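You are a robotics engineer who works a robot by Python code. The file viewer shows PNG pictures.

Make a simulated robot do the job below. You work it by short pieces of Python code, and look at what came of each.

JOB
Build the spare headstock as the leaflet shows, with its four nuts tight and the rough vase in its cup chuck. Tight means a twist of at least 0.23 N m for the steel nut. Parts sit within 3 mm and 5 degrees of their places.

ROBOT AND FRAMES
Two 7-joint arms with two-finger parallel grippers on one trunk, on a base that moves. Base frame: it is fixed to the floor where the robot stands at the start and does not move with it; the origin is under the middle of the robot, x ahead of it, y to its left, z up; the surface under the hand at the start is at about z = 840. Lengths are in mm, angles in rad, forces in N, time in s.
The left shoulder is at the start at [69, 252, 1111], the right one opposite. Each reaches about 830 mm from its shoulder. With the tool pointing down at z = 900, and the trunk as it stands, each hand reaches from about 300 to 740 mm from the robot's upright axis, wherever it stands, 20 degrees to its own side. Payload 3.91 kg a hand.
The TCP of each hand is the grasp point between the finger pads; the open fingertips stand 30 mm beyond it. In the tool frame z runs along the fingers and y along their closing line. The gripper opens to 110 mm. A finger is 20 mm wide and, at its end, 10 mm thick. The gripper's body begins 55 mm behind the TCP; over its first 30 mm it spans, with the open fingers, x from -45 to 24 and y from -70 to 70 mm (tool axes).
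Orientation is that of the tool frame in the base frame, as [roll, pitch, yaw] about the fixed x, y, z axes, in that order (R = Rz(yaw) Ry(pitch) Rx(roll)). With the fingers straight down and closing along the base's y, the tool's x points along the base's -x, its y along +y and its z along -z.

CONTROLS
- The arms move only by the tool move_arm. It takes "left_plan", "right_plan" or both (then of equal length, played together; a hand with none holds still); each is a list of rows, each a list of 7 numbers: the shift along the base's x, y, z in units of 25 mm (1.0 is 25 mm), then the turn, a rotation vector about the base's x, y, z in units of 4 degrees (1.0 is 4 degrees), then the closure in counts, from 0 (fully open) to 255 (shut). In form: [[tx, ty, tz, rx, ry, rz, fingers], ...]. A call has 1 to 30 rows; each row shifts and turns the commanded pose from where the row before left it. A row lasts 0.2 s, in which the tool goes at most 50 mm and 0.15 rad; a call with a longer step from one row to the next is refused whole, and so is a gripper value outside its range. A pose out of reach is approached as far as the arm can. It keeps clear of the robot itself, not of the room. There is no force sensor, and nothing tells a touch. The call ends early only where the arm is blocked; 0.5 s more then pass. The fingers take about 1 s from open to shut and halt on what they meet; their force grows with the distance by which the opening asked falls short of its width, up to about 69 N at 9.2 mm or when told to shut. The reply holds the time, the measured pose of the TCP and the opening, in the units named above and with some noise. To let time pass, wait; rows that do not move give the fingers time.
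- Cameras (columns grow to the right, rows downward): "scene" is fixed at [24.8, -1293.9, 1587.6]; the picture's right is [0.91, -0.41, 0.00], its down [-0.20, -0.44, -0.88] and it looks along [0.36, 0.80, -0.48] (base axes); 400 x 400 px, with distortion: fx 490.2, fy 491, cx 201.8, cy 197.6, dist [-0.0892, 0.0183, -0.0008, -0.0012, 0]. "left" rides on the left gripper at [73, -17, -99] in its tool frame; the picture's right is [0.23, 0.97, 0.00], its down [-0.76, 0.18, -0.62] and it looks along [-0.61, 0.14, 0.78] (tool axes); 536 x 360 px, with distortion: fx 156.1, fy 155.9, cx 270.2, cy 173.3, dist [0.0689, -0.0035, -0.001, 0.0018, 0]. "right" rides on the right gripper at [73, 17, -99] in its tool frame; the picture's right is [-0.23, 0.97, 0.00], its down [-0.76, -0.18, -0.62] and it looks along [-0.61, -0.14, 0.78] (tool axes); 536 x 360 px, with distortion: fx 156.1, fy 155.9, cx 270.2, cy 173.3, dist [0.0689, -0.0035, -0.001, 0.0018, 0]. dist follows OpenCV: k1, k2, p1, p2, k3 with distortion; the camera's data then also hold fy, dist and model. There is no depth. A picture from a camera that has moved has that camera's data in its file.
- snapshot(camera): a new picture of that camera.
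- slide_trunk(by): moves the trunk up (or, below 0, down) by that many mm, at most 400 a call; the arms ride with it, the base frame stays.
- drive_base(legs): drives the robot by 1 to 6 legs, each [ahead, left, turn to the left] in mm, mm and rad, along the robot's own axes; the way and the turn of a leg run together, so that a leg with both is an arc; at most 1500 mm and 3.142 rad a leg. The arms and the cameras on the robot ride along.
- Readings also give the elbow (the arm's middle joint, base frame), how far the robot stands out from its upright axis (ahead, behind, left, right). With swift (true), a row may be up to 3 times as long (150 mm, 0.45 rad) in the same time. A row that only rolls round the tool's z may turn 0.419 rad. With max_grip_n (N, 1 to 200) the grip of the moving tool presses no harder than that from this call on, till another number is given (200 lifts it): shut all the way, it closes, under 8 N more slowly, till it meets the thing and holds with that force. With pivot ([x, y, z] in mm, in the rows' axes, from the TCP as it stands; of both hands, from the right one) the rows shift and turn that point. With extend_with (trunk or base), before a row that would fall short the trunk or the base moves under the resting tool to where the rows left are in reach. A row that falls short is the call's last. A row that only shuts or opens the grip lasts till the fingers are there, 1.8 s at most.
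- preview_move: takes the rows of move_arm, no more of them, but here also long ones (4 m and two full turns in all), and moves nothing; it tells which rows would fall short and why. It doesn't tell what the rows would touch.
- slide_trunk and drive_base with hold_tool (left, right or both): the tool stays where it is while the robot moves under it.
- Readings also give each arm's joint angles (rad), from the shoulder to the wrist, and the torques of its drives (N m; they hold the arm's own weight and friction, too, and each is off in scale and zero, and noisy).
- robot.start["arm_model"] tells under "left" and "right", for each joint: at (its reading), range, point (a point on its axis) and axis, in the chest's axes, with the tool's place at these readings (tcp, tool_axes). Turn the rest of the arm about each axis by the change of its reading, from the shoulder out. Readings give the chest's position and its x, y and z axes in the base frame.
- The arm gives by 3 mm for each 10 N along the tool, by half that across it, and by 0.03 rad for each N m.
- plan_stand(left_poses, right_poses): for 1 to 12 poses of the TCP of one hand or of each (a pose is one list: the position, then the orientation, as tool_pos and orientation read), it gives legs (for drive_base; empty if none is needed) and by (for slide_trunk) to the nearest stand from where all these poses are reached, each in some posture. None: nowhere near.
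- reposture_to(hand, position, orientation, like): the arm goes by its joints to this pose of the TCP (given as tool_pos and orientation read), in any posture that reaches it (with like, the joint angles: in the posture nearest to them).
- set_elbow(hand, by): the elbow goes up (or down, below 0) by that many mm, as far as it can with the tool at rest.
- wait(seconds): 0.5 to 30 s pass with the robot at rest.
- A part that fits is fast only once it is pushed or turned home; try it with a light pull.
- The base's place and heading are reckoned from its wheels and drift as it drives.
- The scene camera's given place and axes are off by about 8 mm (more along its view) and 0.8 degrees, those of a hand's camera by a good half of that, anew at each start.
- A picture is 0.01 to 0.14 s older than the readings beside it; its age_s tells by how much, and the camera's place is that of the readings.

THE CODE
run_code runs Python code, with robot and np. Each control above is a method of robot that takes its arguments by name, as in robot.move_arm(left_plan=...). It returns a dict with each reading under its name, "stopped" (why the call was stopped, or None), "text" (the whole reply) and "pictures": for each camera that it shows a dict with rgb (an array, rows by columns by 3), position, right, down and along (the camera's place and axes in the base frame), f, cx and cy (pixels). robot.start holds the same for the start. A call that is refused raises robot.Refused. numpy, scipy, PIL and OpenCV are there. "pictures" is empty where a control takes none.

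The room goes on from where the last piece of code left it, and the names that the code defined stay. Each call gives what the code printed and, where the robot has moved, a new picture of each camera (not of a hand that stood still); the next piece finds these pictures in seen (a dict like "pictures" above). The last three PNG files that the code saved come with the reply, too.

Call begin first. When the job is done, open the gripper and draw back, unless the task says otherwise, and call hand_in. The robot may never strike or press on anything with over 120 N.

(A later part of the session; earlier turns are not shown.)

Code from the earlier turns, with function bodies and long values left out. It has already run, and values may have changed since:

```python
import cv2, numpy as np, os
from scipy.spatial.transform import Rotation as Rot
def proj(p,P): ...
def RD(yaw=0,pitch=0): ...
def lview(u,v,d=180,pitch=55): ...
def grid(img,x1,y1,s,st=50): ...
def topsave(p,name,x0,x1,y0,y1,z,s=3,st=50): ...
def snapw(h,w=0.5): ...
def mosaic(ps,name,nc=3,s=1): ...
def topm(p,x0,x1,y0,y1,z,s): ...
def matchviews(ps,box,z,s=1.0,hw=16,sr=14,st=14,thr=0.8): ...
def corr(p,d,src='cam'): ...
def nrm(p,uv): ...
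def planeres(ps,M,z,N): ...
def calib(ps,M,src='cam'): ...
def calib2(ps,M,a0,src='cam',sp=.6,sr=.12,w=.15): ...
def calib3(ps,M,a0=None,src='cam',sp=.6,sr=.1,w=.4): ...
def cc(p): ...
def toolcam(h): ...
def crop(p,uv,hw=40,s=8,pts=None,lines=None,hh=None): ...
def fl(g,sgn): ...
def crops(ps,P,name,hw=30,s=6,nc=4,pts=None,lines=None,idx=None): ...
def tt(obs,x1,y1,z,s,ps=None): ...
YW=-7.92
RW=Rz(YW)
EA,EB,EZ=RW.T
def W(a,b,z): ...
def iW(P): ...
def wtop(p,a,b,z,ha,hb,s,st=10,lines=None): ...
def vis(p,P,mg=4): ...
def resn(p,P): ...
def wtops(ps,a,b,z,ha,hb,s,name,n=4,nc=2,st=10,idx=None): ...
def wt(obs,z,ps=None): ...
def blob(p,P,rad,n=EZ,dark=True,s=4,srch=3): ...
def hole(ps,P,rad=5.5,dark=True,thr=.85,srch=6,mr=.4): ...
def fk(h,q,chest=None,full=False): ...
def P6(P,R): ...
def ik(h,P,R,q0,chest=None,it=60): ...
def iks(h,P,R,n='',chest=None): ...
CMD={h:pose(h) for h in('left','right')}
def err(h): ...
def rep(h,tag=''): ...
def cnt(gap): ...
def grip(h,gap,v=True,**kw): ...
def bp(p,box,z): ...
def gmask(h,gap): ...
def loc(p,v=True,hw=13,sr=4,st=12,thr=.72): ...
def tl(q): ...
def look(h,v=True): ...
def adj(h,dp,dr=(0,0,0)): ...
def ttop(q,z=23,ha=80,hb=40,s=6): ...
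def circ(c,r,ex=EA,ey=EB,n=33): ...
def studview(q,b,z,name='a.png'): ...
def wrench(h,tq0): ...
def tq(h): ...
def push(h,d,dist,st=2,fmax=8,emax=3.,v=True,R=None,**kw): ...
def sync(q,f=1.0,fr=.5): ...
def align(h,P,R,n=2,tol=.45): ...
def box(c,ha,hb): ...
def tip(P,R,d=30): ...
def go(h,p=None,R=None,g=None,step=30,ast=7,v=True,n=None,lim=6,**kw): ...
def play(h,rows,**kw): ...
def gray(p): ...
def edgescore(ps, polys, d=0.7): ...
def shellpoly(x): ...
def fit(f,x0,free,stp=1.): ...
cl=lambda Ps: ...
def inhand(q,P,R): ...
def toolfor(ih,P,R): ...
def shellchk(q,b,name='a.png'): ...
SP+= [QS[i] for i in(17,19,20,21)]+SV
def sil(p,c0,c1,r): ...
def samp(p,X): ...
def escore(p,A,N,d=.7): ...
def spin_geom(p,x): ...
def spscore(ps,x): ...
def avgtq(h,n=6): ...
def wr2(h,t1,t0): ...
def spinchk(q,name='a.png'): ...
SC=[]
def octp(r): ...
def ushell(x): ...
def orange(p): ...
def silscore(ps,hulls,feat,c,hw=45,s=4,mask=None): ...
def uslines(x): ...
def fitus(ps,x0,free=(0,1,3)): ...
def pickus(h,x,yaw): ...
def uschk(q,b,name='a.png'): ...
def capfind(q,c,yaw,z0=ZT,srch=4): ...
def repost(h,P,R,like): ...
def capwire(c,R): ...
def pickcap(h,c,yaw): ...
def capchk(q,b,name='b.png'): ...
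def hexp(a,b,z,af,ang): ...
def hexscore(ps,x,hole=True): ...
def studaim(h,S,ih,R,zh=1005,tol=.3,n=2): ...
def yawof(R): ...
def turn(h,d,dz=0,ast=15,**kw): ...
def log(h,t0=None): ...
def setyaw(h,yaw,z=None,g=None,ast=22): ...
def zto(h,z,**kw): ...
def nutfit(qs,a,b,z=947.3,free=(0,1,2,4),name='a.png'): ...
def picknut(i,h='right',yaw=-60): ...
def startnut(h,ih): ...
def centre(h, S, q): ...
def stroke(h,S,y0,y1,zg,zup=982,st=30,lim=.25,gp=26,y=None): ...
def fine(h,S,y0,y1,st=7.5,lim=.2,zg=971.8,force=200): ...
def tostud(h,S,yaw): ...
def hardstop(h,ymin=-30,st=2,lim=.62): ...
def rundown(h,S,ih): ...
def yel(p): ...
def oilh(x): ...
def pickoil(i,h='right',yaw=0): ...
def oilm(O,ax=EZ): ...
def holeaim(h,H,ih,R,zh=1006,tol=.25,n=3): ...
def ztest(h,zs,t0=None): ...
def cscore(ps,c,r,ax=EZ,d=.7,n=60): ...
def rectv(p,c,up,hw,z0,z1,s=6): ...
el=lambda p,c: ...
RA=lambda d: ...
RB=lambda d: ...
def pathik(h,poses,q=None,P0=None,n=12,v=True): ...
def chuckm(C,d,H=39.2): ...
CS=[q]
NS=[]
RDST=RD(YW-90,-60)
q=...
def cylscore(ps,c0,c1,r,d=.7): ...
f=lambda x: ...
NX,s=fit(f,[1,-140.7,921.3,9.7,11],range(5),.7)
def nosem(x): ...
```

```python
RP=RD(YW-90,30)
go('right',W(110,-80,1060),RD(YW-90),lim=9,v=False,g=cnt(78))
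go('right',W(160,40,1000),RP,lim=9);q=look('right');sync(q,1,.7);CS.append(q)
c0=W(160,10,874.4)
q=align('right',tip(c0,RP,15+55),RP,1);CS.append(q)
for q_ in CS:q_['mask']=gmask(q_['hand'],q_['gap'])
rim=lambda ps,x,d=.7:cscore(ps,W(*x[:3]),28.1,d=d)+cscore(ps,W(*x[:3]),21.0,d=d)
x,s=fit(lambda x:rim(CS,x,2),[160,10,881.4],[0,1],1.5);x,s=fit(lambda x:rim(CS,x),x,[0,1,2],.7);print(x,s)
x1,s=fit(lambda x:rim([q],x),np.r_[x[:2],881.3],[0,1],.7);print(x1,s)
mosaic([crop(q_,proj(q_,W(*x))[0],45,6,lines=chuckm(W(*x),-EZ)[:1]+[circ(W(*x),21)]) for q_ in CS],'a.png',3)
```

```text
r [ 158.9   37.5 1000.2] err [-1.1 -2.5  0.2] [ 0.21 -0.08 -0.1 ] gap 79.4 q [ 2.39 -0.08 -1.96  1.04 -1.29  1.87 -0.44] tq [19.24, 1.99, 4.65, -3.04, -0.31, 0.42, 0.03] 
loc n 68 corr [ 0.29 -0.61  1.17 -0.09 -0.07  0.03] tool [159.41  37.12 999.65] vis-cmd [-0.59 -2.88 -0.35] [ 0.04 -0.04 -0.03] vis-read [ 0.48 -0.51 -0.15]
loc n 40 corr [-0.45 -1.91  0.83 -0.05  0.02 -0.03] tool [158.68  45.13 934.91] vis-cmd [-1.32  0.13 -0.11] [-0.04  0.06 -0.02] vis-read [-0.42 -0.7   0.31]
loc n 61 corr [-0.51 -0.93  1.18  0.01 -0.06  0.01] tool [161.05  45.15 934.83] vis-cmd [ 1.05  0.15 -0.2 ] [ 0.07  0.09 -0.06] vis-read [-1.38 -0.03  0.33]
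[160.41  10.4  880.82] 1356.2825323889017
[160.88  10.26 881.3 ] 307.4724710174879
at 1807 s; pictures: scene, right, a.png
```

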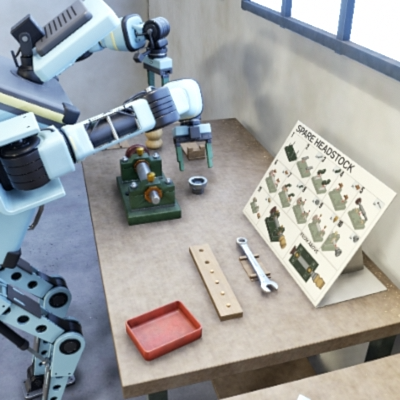

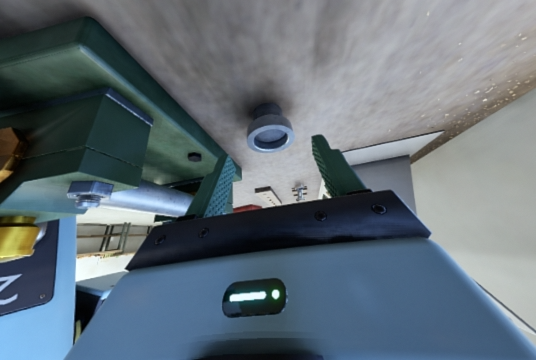

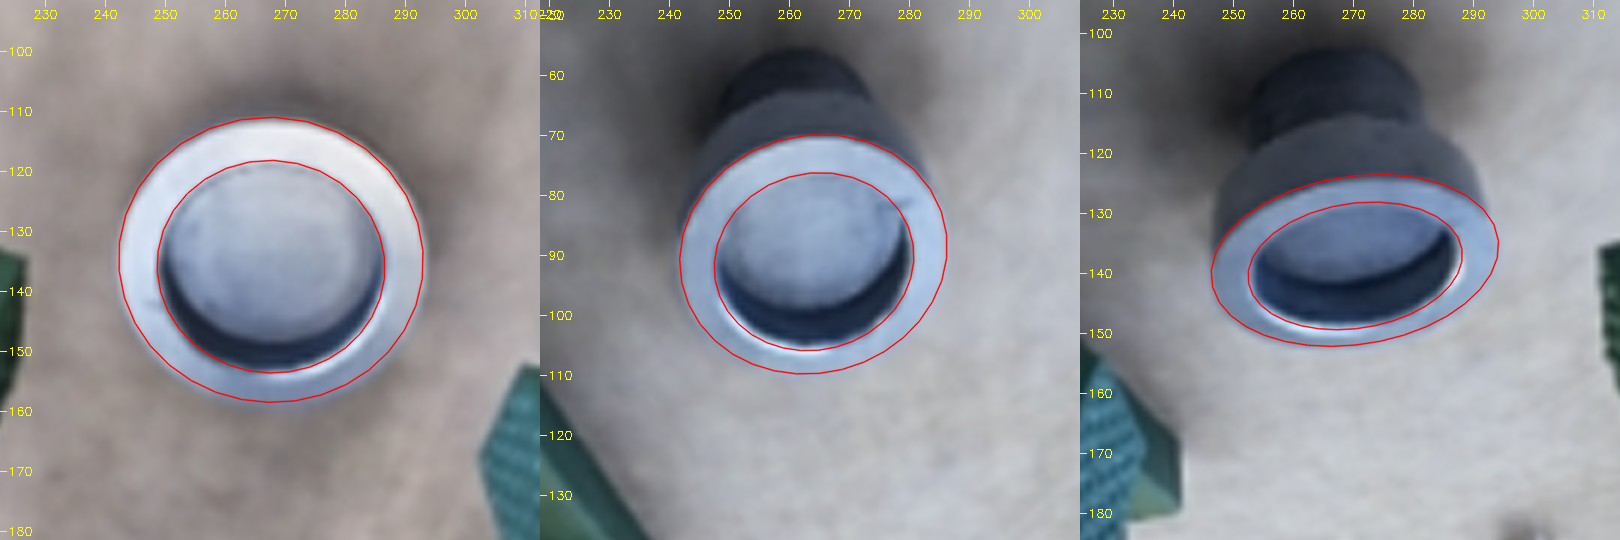

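```python
sync(q,.7);c0=W(160.6,10.3,874.2)
go('right',tip(c0,RP,15+25),RP,step=10,v=False)
ok=push('right',RP[:,2],25,5,fmax=7,emax=3,v=False);assert ok
qa=look('right');qa['mask']=gmask('right',qa['gap'])
x1,s=fit(lambda x:rim([qa],x),[160.6,10.3,881.2],[0,1],.7);print(x1,s)
ihc=inhand(qa,W(*x1),RW);print(ihc[0])
go('right',g=255,max_grip_n=200);t0=tq('right')
go('right',CMD['right'][0]+15*EZ,step=5);print(wrench('right',t0))
go('right',CMD['right'][0]+60*EZ,step=20);qb=look('right');qb['mask']=gmask('right',qb['gap'])
def chk(q,ih):
    return q['vp']+q['vR']@ih[0],-q['vR']@ih[1]@[0,0,1]
C,d=chk(qb,ihc)
def chuckm(C,d,H=39.2):
    ex=np.cross([.2,.1,.9],d) if abs(d[2])<.8 else np.cross(EB,d);ex/=np.linalg.norm(ex);ey=np.cross(d,ex)
    return [circ(C,28,ex,ey),circ(C,21,ex,ey),circ(C+14*d,28,ex,ey),circ(C+21.5*d,19,ex,ey),circ(C+(H-1)*d,19,ex,ey)]
mosaic([crop(qa,proj(qa,W(*x1)-10*EZ)[0],45,7,lines=chuckm(W(*x1),-EZ)),crop(qb,proj(qb,C+10*d)[0],45,7,lines=chuckm(C,d))],'a.png',2)
```

```text
loc n 11 corr [ 0.07 -0.87  1.34 -0.06 -0.02 -0.01] tool [161.11  17.4  887.68] vis-cmd [ 0.51 -0.4   0.49] [-0.02  0.09 -0.08] vis-read [0.7  0.56 1.08]
[160.54   9.62 881.2 ] 324.94816016870993
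[-3.49 -0.55  9.51]
 r [160.1  17.  886.7] err [-0.5 -0.8 -0.5] [-0.02 -0.03 -0.02] gap 54.6 q [ 2.22 -0.04 -2.05  1.11 -1.4   1.71 -0.36] tq [20.71, 0.65, 5.1, -2.5, -0.22, 0.41, 0.11] 
 r [161.5  18.7 901.9] err [ 0.9  0.9 -0.3] [ 0.03  0.08 -0.14] gap 54.6 q [ 2.24 -0.04 -2.03  1.12 -1.38  1.73 -0.37] tq [22.33, 0.87, 5.49, -2.35, -0.33, 0.75, 0.16] 
[ 1.94  1.46 -3.34 -0.19  0.32 -0.13]
 r [161.4  19.4 961.5] err [ 0.8  1.6 -0.7] [ 0.03  0.08 -0.14] gap 54.6 q [ 2.34 -0.02 -1.98  1.12 -1.34  1.82 -0.4 ] tq [21.51, 1.47, 5.49, -2.64, -0.42, 0.74, 0.12] 
loc n 55 corr [-0.08 -0.91  0.68 -0.05  0.02  0.01] tool [161.57  17.86 962.01] vis-cmd [ 0.97  0.06 -0.18] [ 0.02  0.03 -0.07] vis-read [-0.11 -1.47  1.01]
at 1814 s; pictures: scene, right, a.png
```

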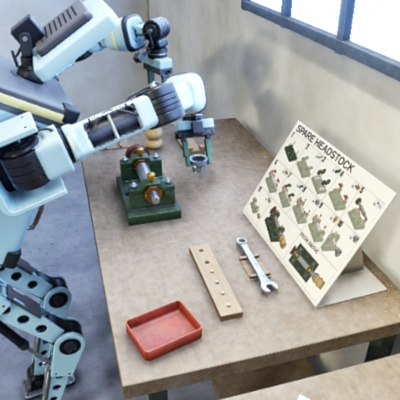

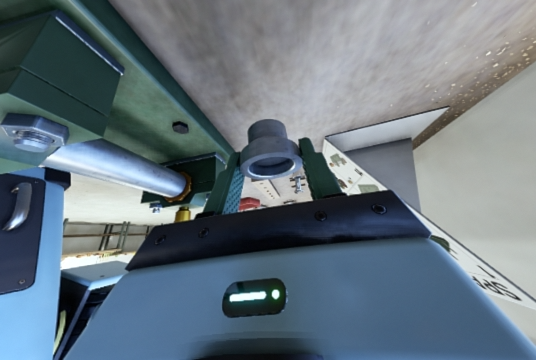

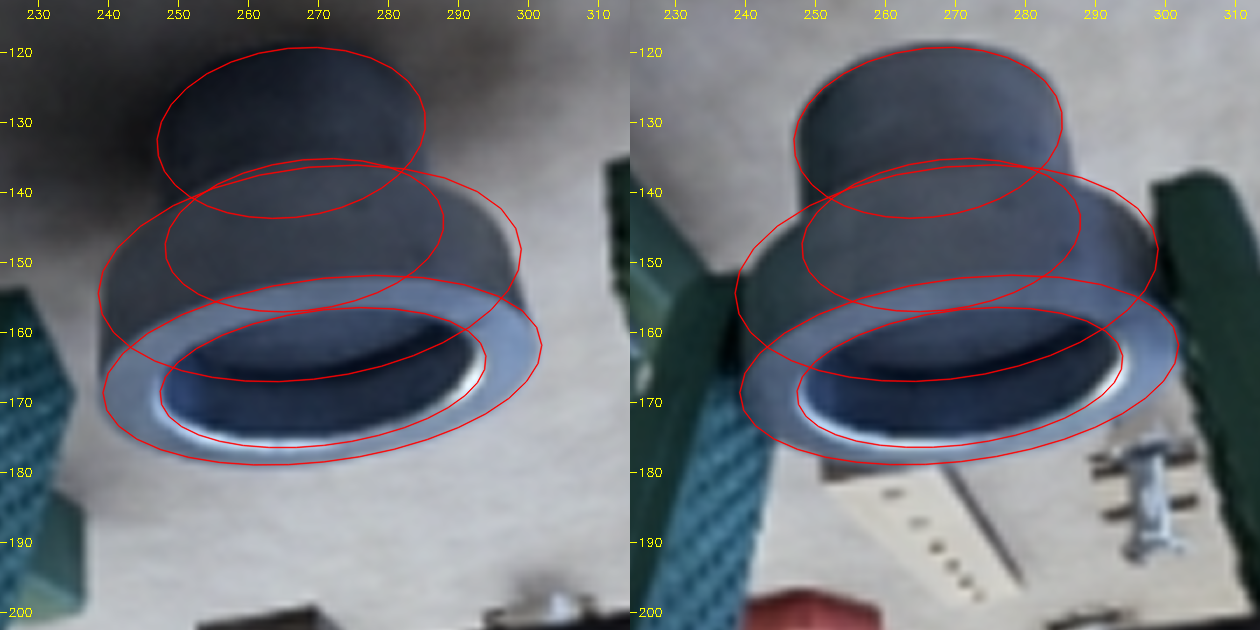

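```python
ihc[0][1]=-.2
RO=RA(90)@RW
def chtool(bh,a=None,z=None):  # bh: b of the hub face
    return toolfor(ihc,W(NX[0] if a is None else a,bh-39.2,NX[2] if z is None else z),RO)
P,R=chtool(-165);print(iW(P),Rot.from_matrix(R@RDST.T).as_rotvec()*57.3)
go('right',W(150,0,1040),RD(YW-90,10),lim=9,v=False)
go('right',W(80,-200,1040),RD(YW-90,-30),lim=9,v=False)
go('right',P+70*EZ,R,lim=9);sync(look('right'),1,.7)
q=align('right',P,R,1);q['mask']=gmask('right',q['gap']);C,d=chk(q,ihc);print(iW(C+39.2*d),d@RW)
mosaic([crop(q,proj(q,C+30*d)[0],45,9,lines=(chuckm(C,d)+nosem(NX))*k) for k in(0,1)],'a.png',2)
```

```text
[   0.99 -210.68  928.97] [-0.01  0.08  0.09]
 r [   2.9 -212.3  999. ] err [ 1.9 -1.6  0. ] [ 0.12 -0.21 -0.07] gap 54.6 q [ 2.1   1.64 -1.67  2.24 -0.68  0.91 -1.19] tq [7.44, -0.12, 7.61, 0.8, 1.0, -0.54, 0.12] 
loc n 25 corr [ 0.91  0.87 -0.25  0.05 -0.08 -0.05] tool [   2.52 -209.33  998.75] vis-cmd [ 1.54  1.35 -0.21] [-0.03 -0.17 -0.01] vis-read [ 0.02  3.18 -0.05]
loc n 78 corr [ 1.26  0.71  0.36  0.09 -0.1  -0.14] tool [   0.65 -210.35  929.26] vis-cmd [-0.33  0.33  0.29] [-0.02 -0.22 -0.06] vis-read [1.16 2.28 0.26]
loc n 80 corr [ 1.28  0.6   0.15  0.11 -0.12 -0.12] tool [   0.72 -210.39  929.27] vis-cmd [-0.27  0.3   0.31] [ 0.01 -0.24 -0.05] vis-read [1.23 2.24 0.17]
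[   0.58 -164.7   921.51] [0. 1. 0.]
at 1822 s; pictures: scene, right, a.png
```

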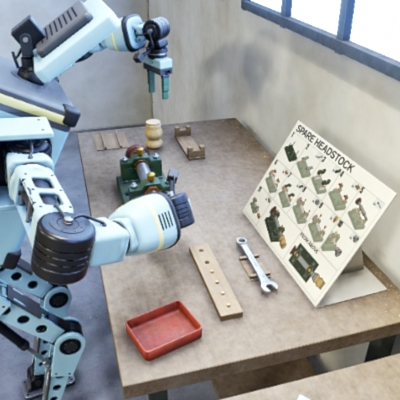

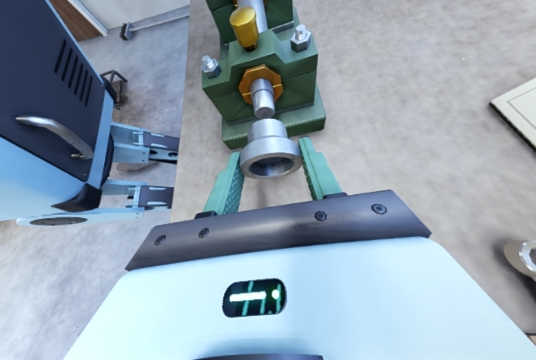

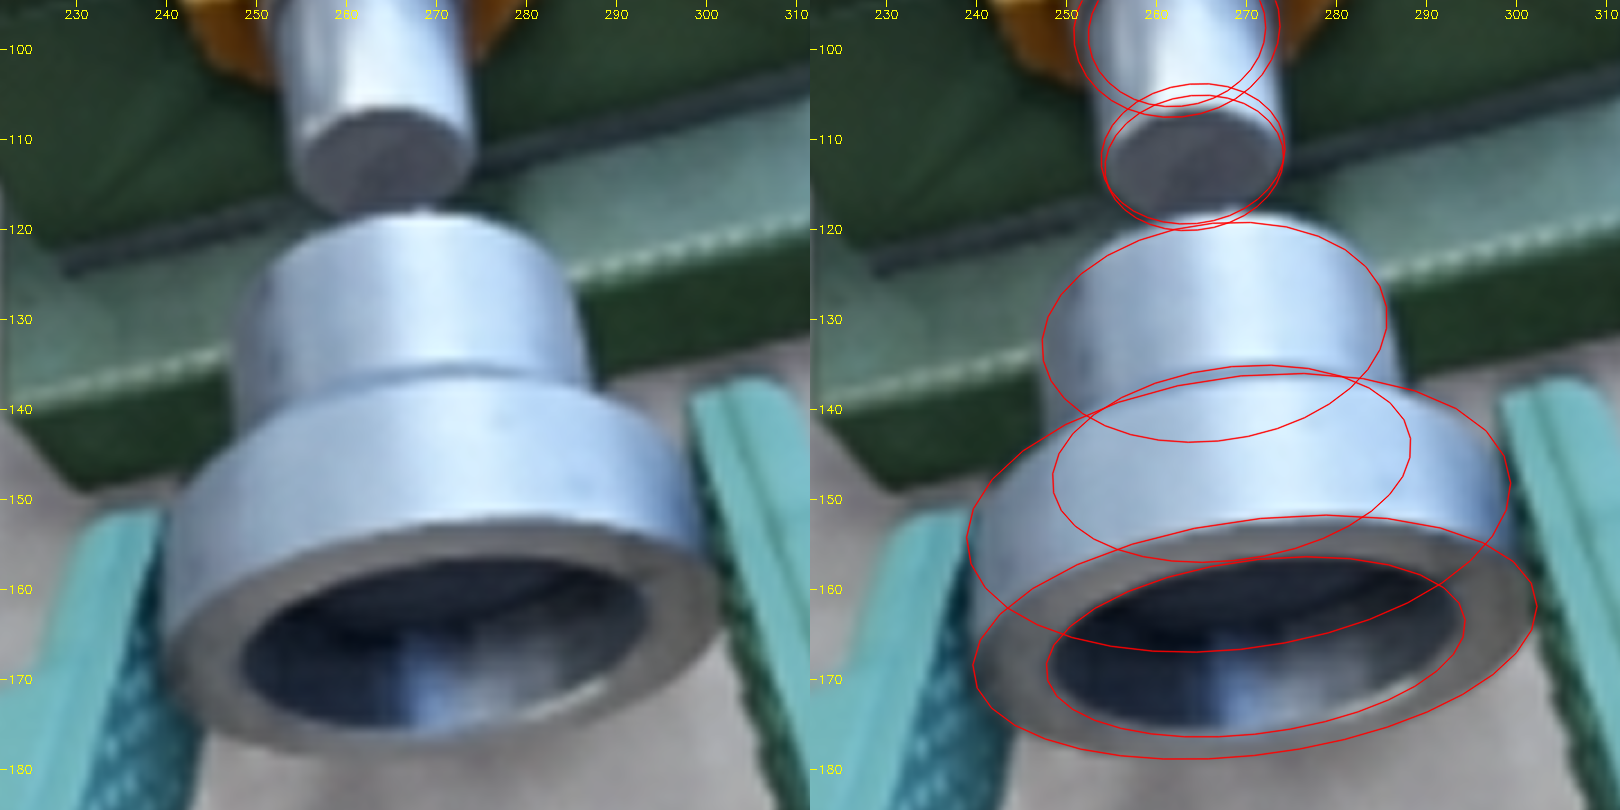

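```python
go('right',CMD['right'][0]+18*EB,step=6,v=False)
q=look('right');C,d=chk(q,ihc);print(iW(C+39.2*d),d@RW)
t0c=tq('right')
ok=push('right',EB,28,2,fmax=7,emax=4.5)
q=look('right');C,d=chk(q,ihc);print(iW(C+39.2*d),d@RW)
mosaic([crop(q,proj(q,C+30*d)[0],45,9,lines=(chuckm(C,d)+nosem(NX))*k) for k in(0,1)],'a.png',2)
```

```text
loc n 86 corr [ 0.58  1.17 -0.45  0.07 -0.05 -0.08] tool [   1.58 -192.49  929.21] vis-cmd [0.59 0.19 0.25] [ 0.49  0.14 -0.09] vis-read [-0.04  3.48  0.41]
[   1.42 -146.75  921.83] [0.   1.   0.01]
  [   1.  -190.7  929. ] err [-0.1 -2.4 -0.6] [ 0.4  0.2 -0.2] F [0. 0. 0.] M [0. 0. 0.]
  [   1.  -188.7  929. ] err [-0.1 -1.7  0.1] [0.5 0.2 0.1] F [-0.7  1.8 -0.4] M [-0.33 -0.05 -0.2 ]
  [   1.  -186.7  929. ] err [ 0.1 -2.1  0.1] [0.5 0.2 0.1] F [ 2.4  2.3 -1.2] M [0.11 0.13 0.26]
  [   1.  -184.7  929. ] err [ 1.5 -2.8 -2.1] [0.2 0.2 0.1] F [ 0.7  0.2 -1.7] M [-0.33  0.11  0.1 ]
  [   1.  -182.7  929. ] err [ 0.7 -3.5 -0.6] [ 0.1  0.2 -0.2] F [-0.5 -2.2 -3.2] M [-0.19 -0.   -0.12]
  [   1.  -180.7  929. ] err [-0.3 -2.9 -1.7] [-0.2  0.2 -0.1] F [-0.2 -5.2 -5.1] M [-0.02  0.04  0.14]
  [   1.  -178.7  929. ] err [-0.3 -2.  -1.7] [-0.2  0.3  0. ] F [-0.4 -0.5 -5. ] M [-0.53  0.17  0.08]
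  [   1.  -176.7  929. ] err [-0.1 -2.  -0.8] [-0.2  0.2 -0.1] F [-1.3 -0.5 -4.9] M [-0.6  -0.01 -0.17]
  [   1.  -174.7  929. ] err [-1.8 -2.4 -0.9] [-0.2  0.2 -0.1] F [-0.5 -1.4 -5.9] M [-0.26  0.04 -0.05]
  [   1.  -172.7  929. ] err [ 0.7 -2.1 -1.5] [-0.2  0.2  0. ] F [ 1.1 -0.2 -6.6] M [-0.39  0.24  0.33]
  [   1.  -170.7  929. ] err [ 0.4 -3.3 -1.4] [-0.2  0.3  0.2] F [-1.7 -1.3 -6.3] M [-0.07  0.05  0.17]
  [   1.  -168.7  929. ] err [-0.9 -2.9 -1.6] [-0.   0.2 -0.1] F [-1.9 -1.6 -6.5] M [ 0.02 -0.05 -0.04]
  [   1.  -166.7  929. ] err [-0.  -2.  -2.2] [-0.   0.3  0. ] F [-2.4 -2.  -6.4] M [-0.01  0.04  0.08]
  [   1.  -164.7  929. ] err [-1.5 -2.6 -0.2] [-0.   0.3  0.1] F [-0.1 -2.2 -6.8] M [-0.31  0.41  0.49]
loc n 97 corr [ 0.67  1.19  0.22  0.11 -0.13 -0.05] tool [   1.18 -164.96  927.9 ] vis-cmd [ 0.19 -0.27 -1.06] [ 0.02  0.21 -0.05] vis-read [ 1.73  2.34 -0.9 ]
[   0.97 -119.27  920.15] [0. 1. 0.]
at 1833 s; pictures: scene, right, a.png
```

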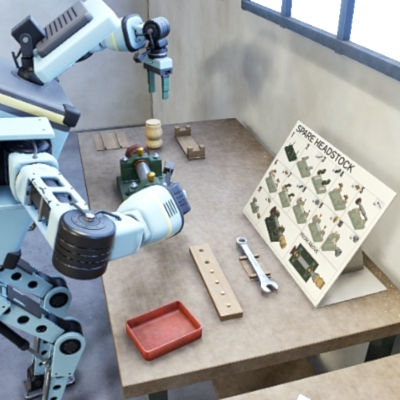

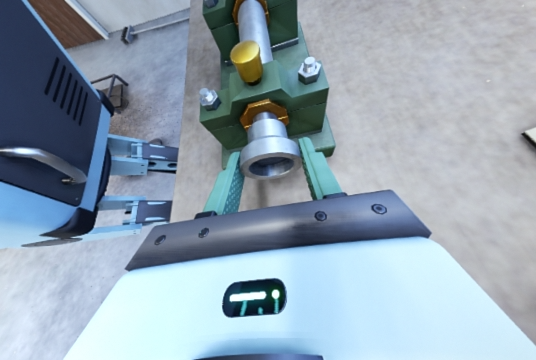

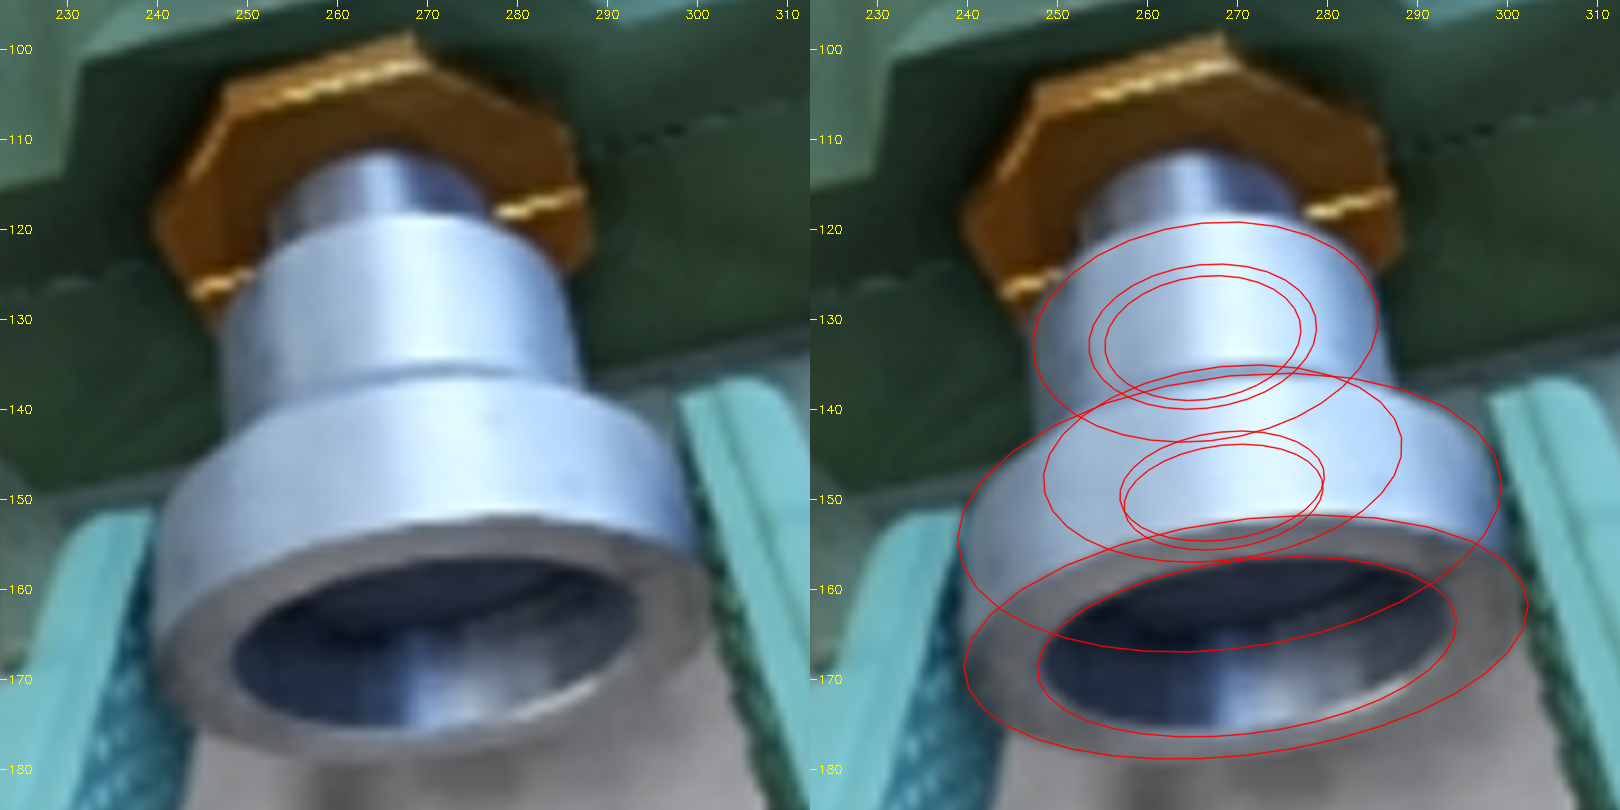

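```python
go('right',CMD['right'][0]-1.5*EZ,v=False);print(wrench('right',t0c))
def btest(h,ds,t0,ih,L):
    for s in ds:
        go(h,CMD[h][0]+s*EB,v=False,lim=12);q=look(h,False);C,d=chk(q,ih)
        print('cmd b %.1f'%iW(CMD[h][0])[1],'tool',iW(q['vp']),'end',iW(C+L*d),'ax',(d@RW*57.3)[[0,2]].round(1),'F',wrench(h,t0).round(1))
    return q
q=btest('right',[1.5]*3,t0c,ihc,39.2)
```

```text
[-2.52 -4.06 -2.34 -0.21  0.15  0.12]
cmd b -163.2 tool [   1.33 -165.02  927.43] end [   1.1  -119.31  919.77] ax [0.  0.1] F [-1.1 -4.8 -4.1 -0.   0.3  0.4]
cmd b -161.7 tool [   1.45 -165.02  927.49] end [   1.2  -119.31  919.83] ax [0.  0.1] F [-0.1 -9.3 -3.2 -0.2  0.4  0.6]
cmd b -160.2 tool [   1.46 -164.94  927.49] end [   1.21 -119.23  919.82] ax [0.  0.1] F [ -3.5 -13.5  -2.4   0.1   0.1   0.2]
at 1838 s; pictures: scene
```

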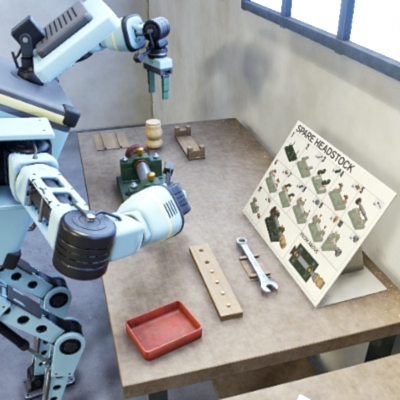

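```python
q=btest('right',[1,-3,-3,-1,-1],t0c,ihc,39.2)
```

```text
cmd b -159.2 tool [   1.44 -164.87  927.48] end [   1.21 -119.17  919.81] ax [0.  0.1] F [ -0.9 -14.5  -3.1  -0.1   0.3   0.5]
cmd b -162.2 tool [   1.52 -164.89  927.41] end [   1.26 -119.19  919.74] ax [-0.   0.1] F [ -2.5 -11.1  -4.    0.3   0.1   0.3]
cmd b -165.2 tool [   1.48 -164.88  927.41] end [   1.23 -119.17  919.76] ax [-0.   0.2] F [-1.9 -3.6 -3.4  0.2  0.1  0.2]
cmd b -166.2 tool [   1.49 -164.81  927.39] end [   1.25 -119.1   919.74] ax [0.  0.2] F [ 0.1 -1.1 -1.4  0.3  0.2  0.4]
cmd b -167.2 tool [   1.1  -165.42  927.32] end [   0.95 -119.72  919.69] ax [0.1 0.2] F [ 3.3  4.5 -2.1  0.5  0.3  0.5]
at 1846 s; pictures: scene
```

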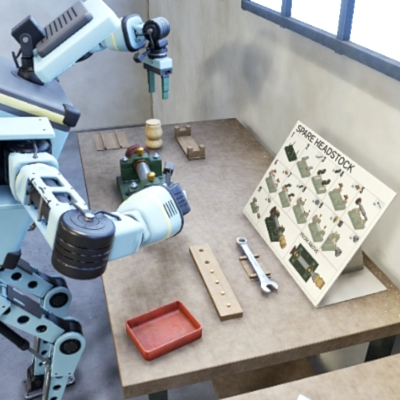

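```python
q=btest('right',[-1,-1],t0c,ihc,39.2)
```

```text
cmd b -168.2 tool [   1.49 -166.5   927.14] end [   1.29 -120.79  919.51] ax [0.1 0.2] F [1.4 1.  1.2 0.1 0.2 0.4]
cmd b -169.2 tool [   1.45 -167.73  927.3 ] end [   1.26 -122.01  919.72] ax [0.1 0.2] F [0.4 2.1 0.4 0.4 0.3 0.6]
at 1854 s; pictures: scene
```

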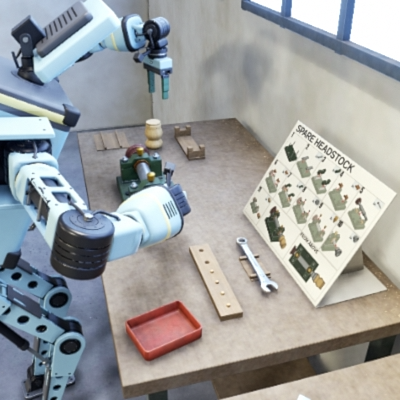

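```python
go('left',W(70,130,1040),RD(YW),lim=9,g=0)
A=look('left');Ar=look('right',False)
q=btest('right',[2.5,2.5,2],t0c,ihc,39.2)
B=look('left');Br=q
def pt(q): return wtop(q,0,120,921.3,45,50,7,10)
mosaic([pt(A),pt(B)],'a.png',2)
mosaic([crop(q_,(265,115),30,10) for q_ in (Ar,Br)],'b.png',2)
```

```text
l [  69.5  129.3 1038.9] err [-0.5 -0.7 -1.1] [ 0.15 -0.   -0.48] gap 109.4 q [ 2.37  0.37 -1.56  1.68 -1.3   1.65 -1.96] tq [17.99, 1.17, 8.23, -1.77, 0.1, -0.07, 0.1] 
loc n 241 corr [-0.15 -0.12  1.13 -0.   -0.04 -0.03] tool [  70.04  129.25 1039.09] vis-cmd [ 0.04 -0.75 -0.91] [ 0.07  0.04 -0.29] vis-read [ 0.6  -0.12  0.09]
cmd b -166.7 tool [   1.3  -168.06  927.44] end [   1.19 -122.34  919.83] ax [0.2 0.2] F [-0.8 -3.7 -0.9 -0.3  0.1 -0.1]
cmd b -164.2 tool [   1.65 -165.97  926.88] end [   1.48 -120.25  919.33] ax [0.1 0.3] F [-0.2 -5.9 -0.9  0.3  0.2  0.4]
cmd b -162.2 tool [   1.49 -164.71  927.5 ] end [   1.35 -119.    919.86] ax [0.1 0.2] F [-0.3 -8.1 -0.4 -0.1  0.4  0.5]
loc n 245 corr [-0.41 -0.4   0.67 -0.   -0.    0.07] tool [  69.92  128.54 1039.29] vis-cmd [-0.08 -1.46 -0.71] [ 0.12  0.02 -0.3 ] vis-read [-0.54  0.04  0.39]
at 1870 s; pictures: scene, left, a.png, b.png
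```

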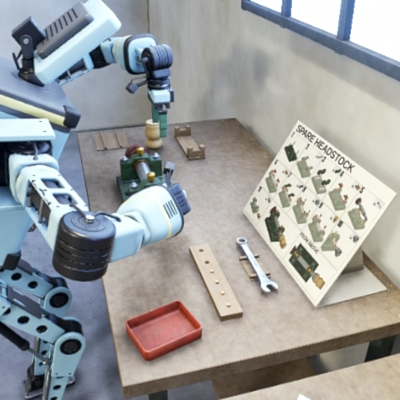

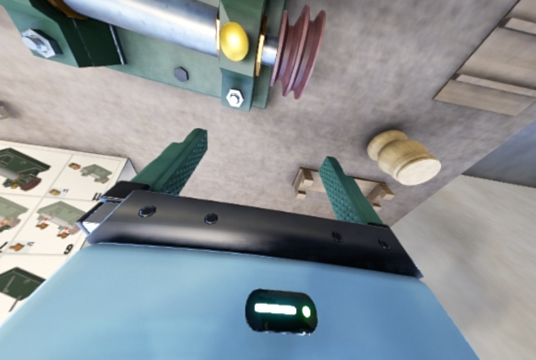

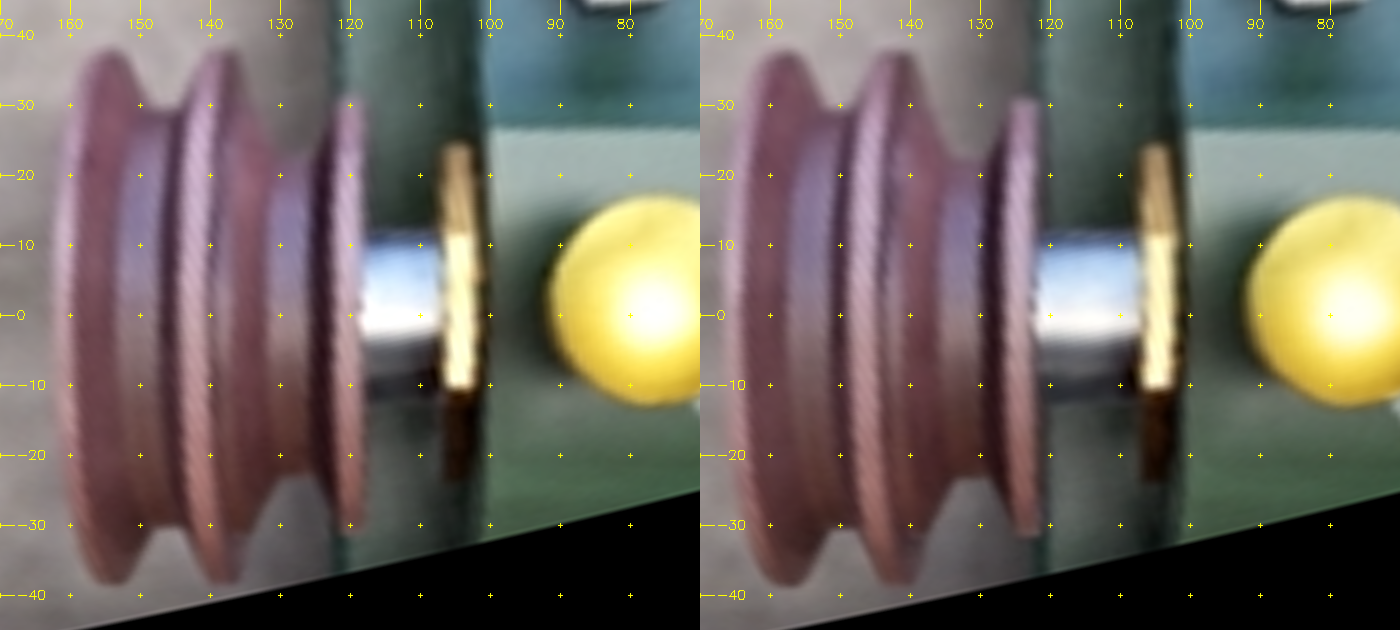

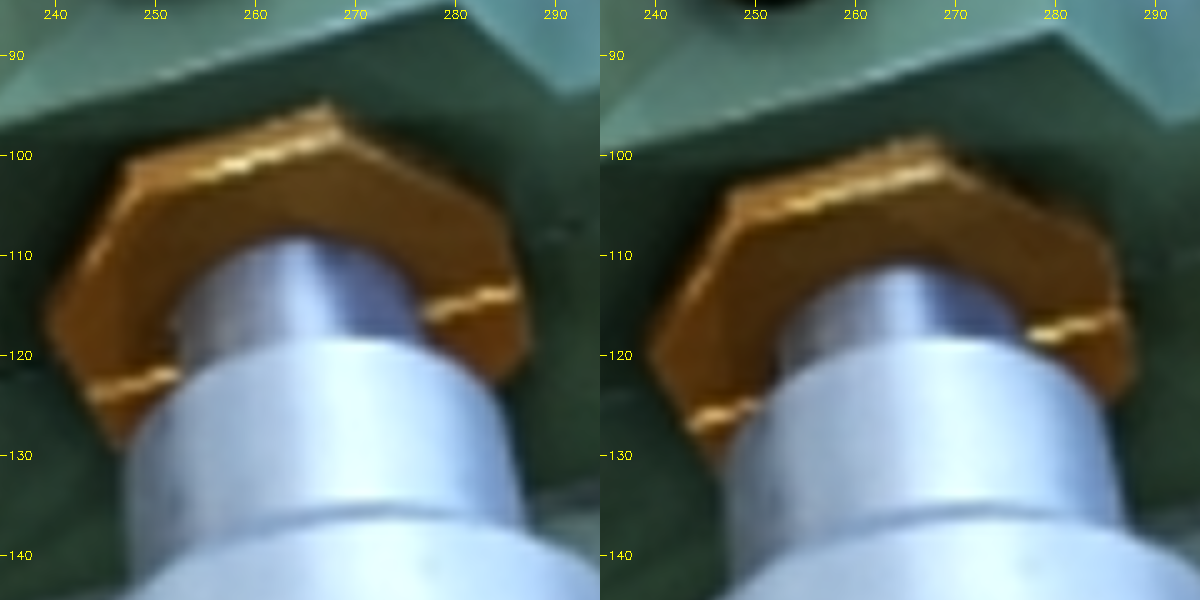

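```python
def pt(q,b,z=921.3): return wtop(q,0,b,z,30,35,9,5)
mosaic([pt(A,60),pt(B,60),pt(A,-60),pt(B,-60)],'a.png',2)
print(type(SP),len(SP),type(SC),len(SC))
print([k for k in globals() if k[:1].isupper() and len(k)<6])
```

```text
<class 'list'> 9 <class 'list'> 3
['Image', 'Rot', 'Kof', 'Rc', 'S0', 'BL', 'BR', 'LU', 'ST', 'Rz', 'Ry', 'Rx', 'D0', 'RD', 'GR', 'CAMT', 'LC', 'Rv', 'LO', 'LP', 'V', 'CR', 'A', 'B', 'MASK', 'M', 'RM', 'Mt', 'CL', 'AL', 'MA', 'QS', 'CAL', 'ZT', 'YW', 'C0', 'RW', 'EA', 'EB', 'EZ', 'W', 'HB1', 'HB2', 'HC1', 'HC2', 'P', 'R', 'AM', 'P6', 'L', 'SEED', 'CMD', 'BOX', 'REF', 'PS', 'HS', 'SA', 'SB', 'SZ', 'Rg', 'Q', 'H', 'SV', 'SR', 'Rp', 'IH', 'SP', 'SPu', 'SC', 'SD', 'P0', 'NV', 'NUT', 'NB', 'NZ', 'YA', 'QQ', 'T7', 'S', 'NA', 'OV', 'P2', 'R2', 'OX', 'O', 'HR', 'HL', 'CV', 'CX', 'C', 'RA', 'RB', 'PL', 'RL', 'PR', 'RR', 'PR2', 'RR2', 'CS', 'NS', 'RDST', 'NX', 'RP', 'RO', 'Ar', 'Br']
at 1870 s; pictures: a.png
```

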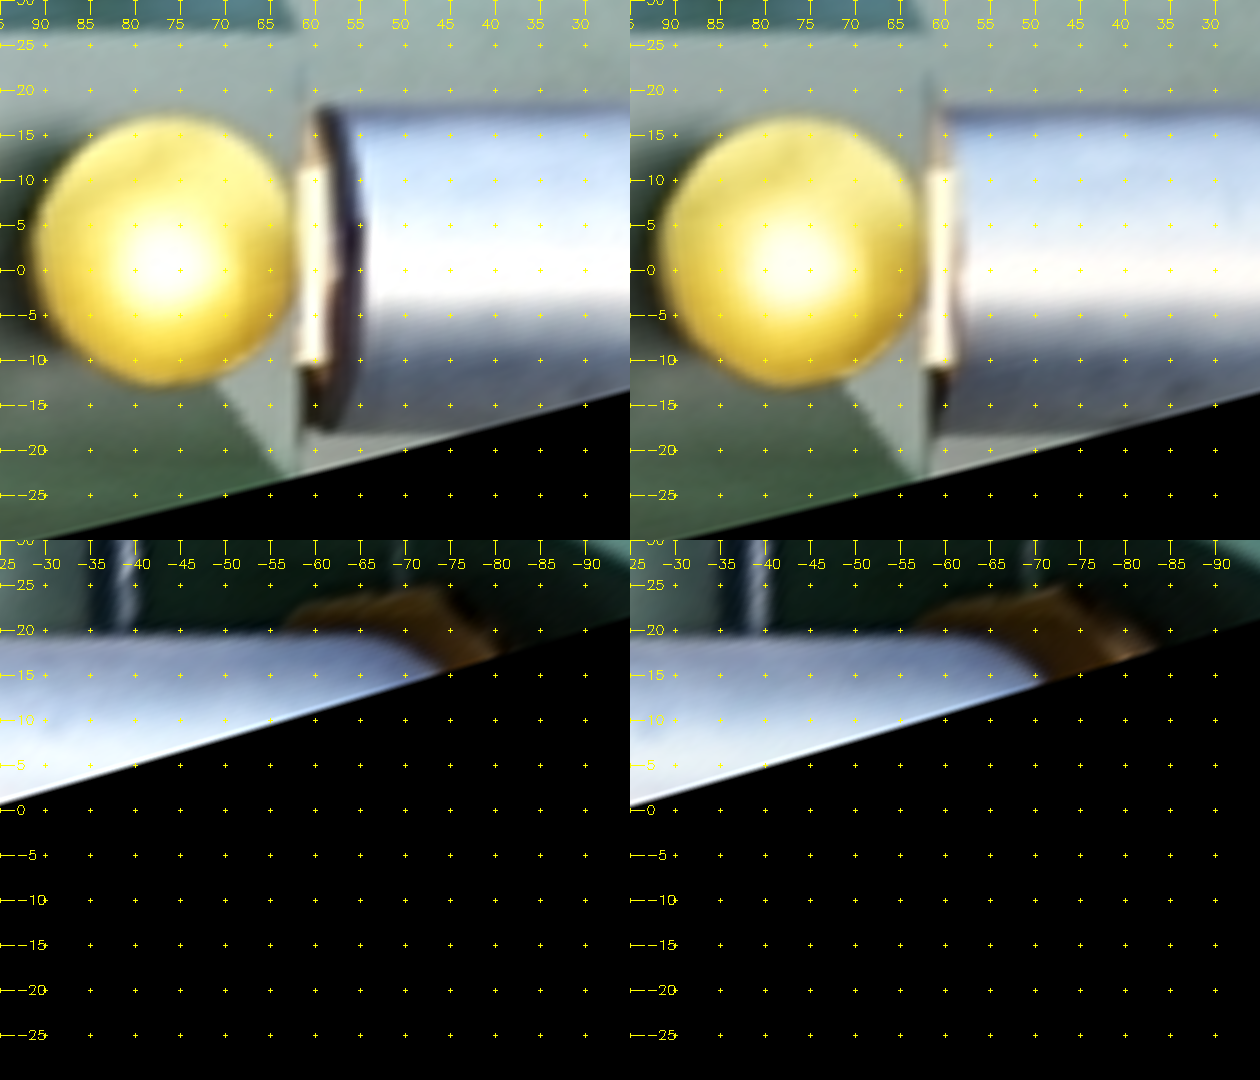

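```python
q=btest('right',[-3,-2,-2,-1,-1],t0c,ihc,39.2)
A2=look('left')
mosaic([wtop(q_,0,120,921.3,45,50,6,10) for q_ in (A,A2,B)],'a.png',3)
```

```text
cmd b -165.2 tool [   1.29 -164.66  927.53] end [   1.21 -118.94  919.91] ax [0.2 0.2] F [ 3.2 -1.5 -1.2  0.5  0.3  0.6]
cmd b -167.2 tool [   1.29 -164.89  927.5 ] end [   1.24 -119.17  919.9 ] ax [0.2 0.2] F [ 3.4  5.4 -1.  -0.2  0.2  0.1]
cmd b -169.2 tool [   1.22 -167.22  927.05] end [   1.18 -121.49  919.5 ] ax [0.2 0.3] F [ 4.   4.9 -1.2 -0.   0.4  0.5]
cmd b -170.2 tool [   1.29 -168.45  927.18] end [   1.25 -122.73  919.63] ax [0.2 0.3] F [ 4.5  5.7 -2.  -0.1  0.4  0.5]
cmd b -171.2 tool [   1.32 -168.57  927.19] end [   1.29 -122.84  919.66] ax [0.3 0.3] F [ 3.2  6.  -0.6 -0.2  0.4  0.3]
loc n 241 corr [-0.29  0.47  0.9  -0.   -0.01  0.04] tool [  70.22  129.41 1038.9 ] vis-cmd [ 0.22 -0.59 -1.1 ] [ 0.13  0.03 -0.27] vis-read [0.08 0.04 1.1 ]
at 1885 s; pictures: scene, right, a.png
```

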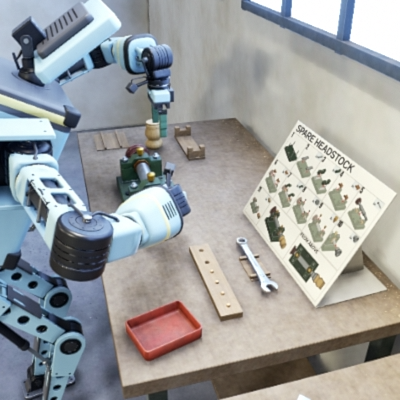

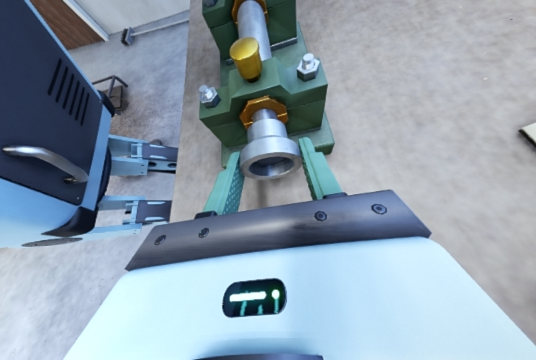

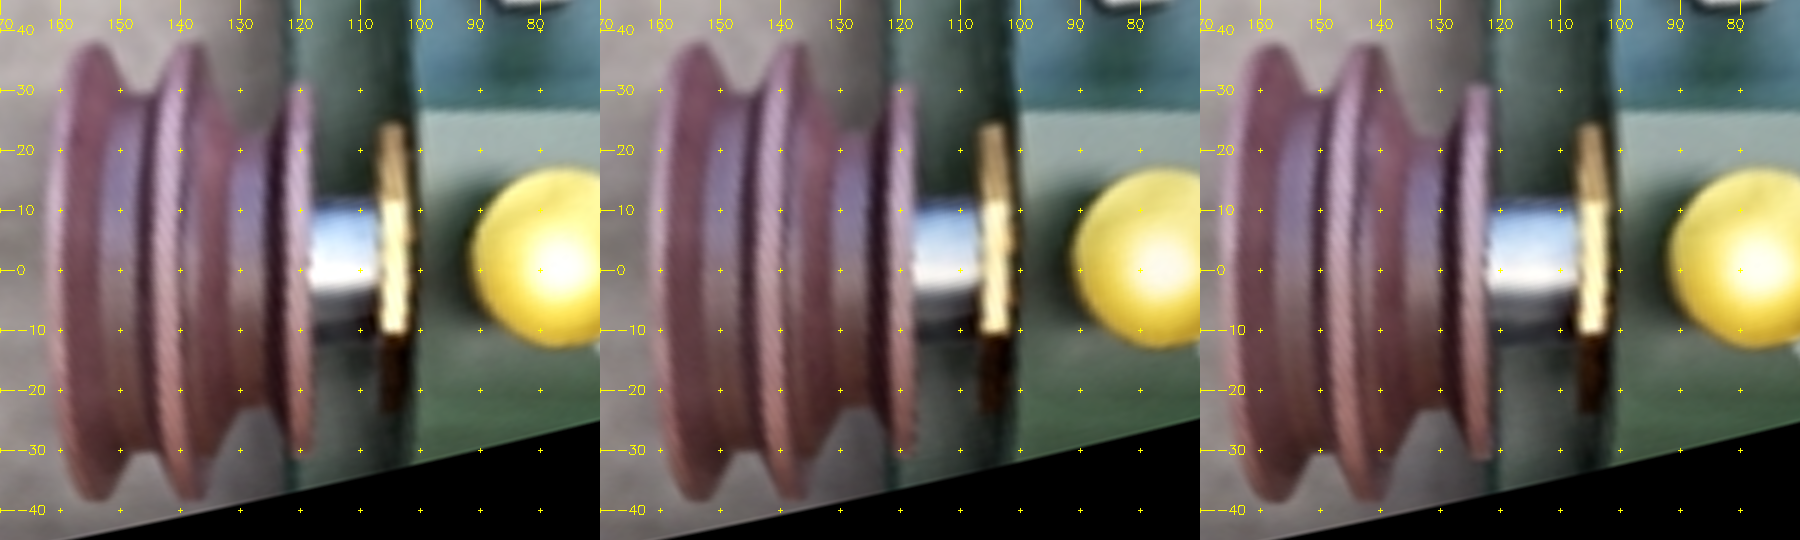

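```python
q=btest('right',[5,4,2,-4.5],t0c,ihc,39.2)
grip('right',76)
go('right',CMD['right'][0]-25*EB+10*EZ,step=8,v=False);KV=[look('right')]
go('right',W(0,-230,990),RDST,lim=9,v=False);KV.append(look('right'))
go('right',W(0,-215,1040),RD(YW-20,0),lim=9,g=0,v=False);KV.append(look('right'))
for q in KV:q['mask']=gmask('right',q['gap'])
f=lambda x:cscore(KV[:2],W(*x[:3]),28.1,EB)+cscore(KV[:2],W(*x[:3]),21,EB)+cylscore(KV,W(x[0],x[1]+2,x[2]),W(x[0],x[1]+13,x[2]),28)+cylscore(KV[2:],W(x[0],x[1]+25,x[2]),W(x[0],x[1]+37,x[2]),19)
KX,s=fit(f,[1,-158.3,920.5],range(3),.7);print(KX,s)
mosaic([crop(q,proj(q,W(*KX)+15*EB)[0],40,7,lines=chuckm(W(*KX),EB)) for q in KV],'a.png',3)
```

```text
cmd b -166.2 tool [   1.54 -168.03  927.15] end [   1.5  -122.31  919.63] ax [0.3 0.3] F [-0.2 -7.2 -0.7  0.7  0.1  0.5]
cmd b -162.2 tool [   1.35 -164.52  927.17] end [   1.34 -118.8   919.61] ax [0.3 0.3] F [-0.3 -6.1  0.1 -0.2  0.1  0. ]
cmd b -160.2 tool [   1.36 -164.63  927.22] end [   1.33 -118.91  919.67] ax [0.3 0.3] F [ -0.5 -12.4  -0.4   0.4   0.1   0.2]
cmd b -164.7 tool [   1.4  -164.44  927.12] end [   1.39 -118.72  919.58] ax [0.3 0.3] F [-0.5 -3.4 -0.8  0.2  0.2  0.3]
 r [   1.5 -166.1  928.7] err [ 0.5 -1.4  1.2] [ 0.18  0.19 -0.05] gap 75.2 q [ 1.93  1.51 -1.72  2.27 -0.77  0.67 -1.24] tq [8.27, 1.42, 6.36, 1.43, 0.52, -0.26, 0.03] 
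loc n 87 corr [ 0.75  0.43 -0.82  0.07 -0.   -0.11] tool [   0.54 -188.84  937.69] vis-cmd [-0.45  0.84  0.22] [ 0.32  0.12 -0.21] vis-read [0.46 2.6  0.59]
loc n 57 corr [ 1.24  1.55 -0.72  0.01 -0.13 -0.04] tool [  -0.56 -228.85  990.49] vis-cmd [-0.56  1.15  0.49] [ 0.31  0.21 -0.15] vis-read [0.01 2.97 0.59]
loc n 272 corr [ 1.73 -0.19 -0.1  -0.   -0.12 -0.09] tool [   1.07 -215.65 1039.67] vis-cmd [ 1.07 -0.65 -0.33] [ 0.24  0.16 -0.14] vis-read [1.28 1.99 0.87]
[   1.34 -157.91  919.3 ] 814.1662102812413
at 1905 s; pictures: scene, right, a.png
```

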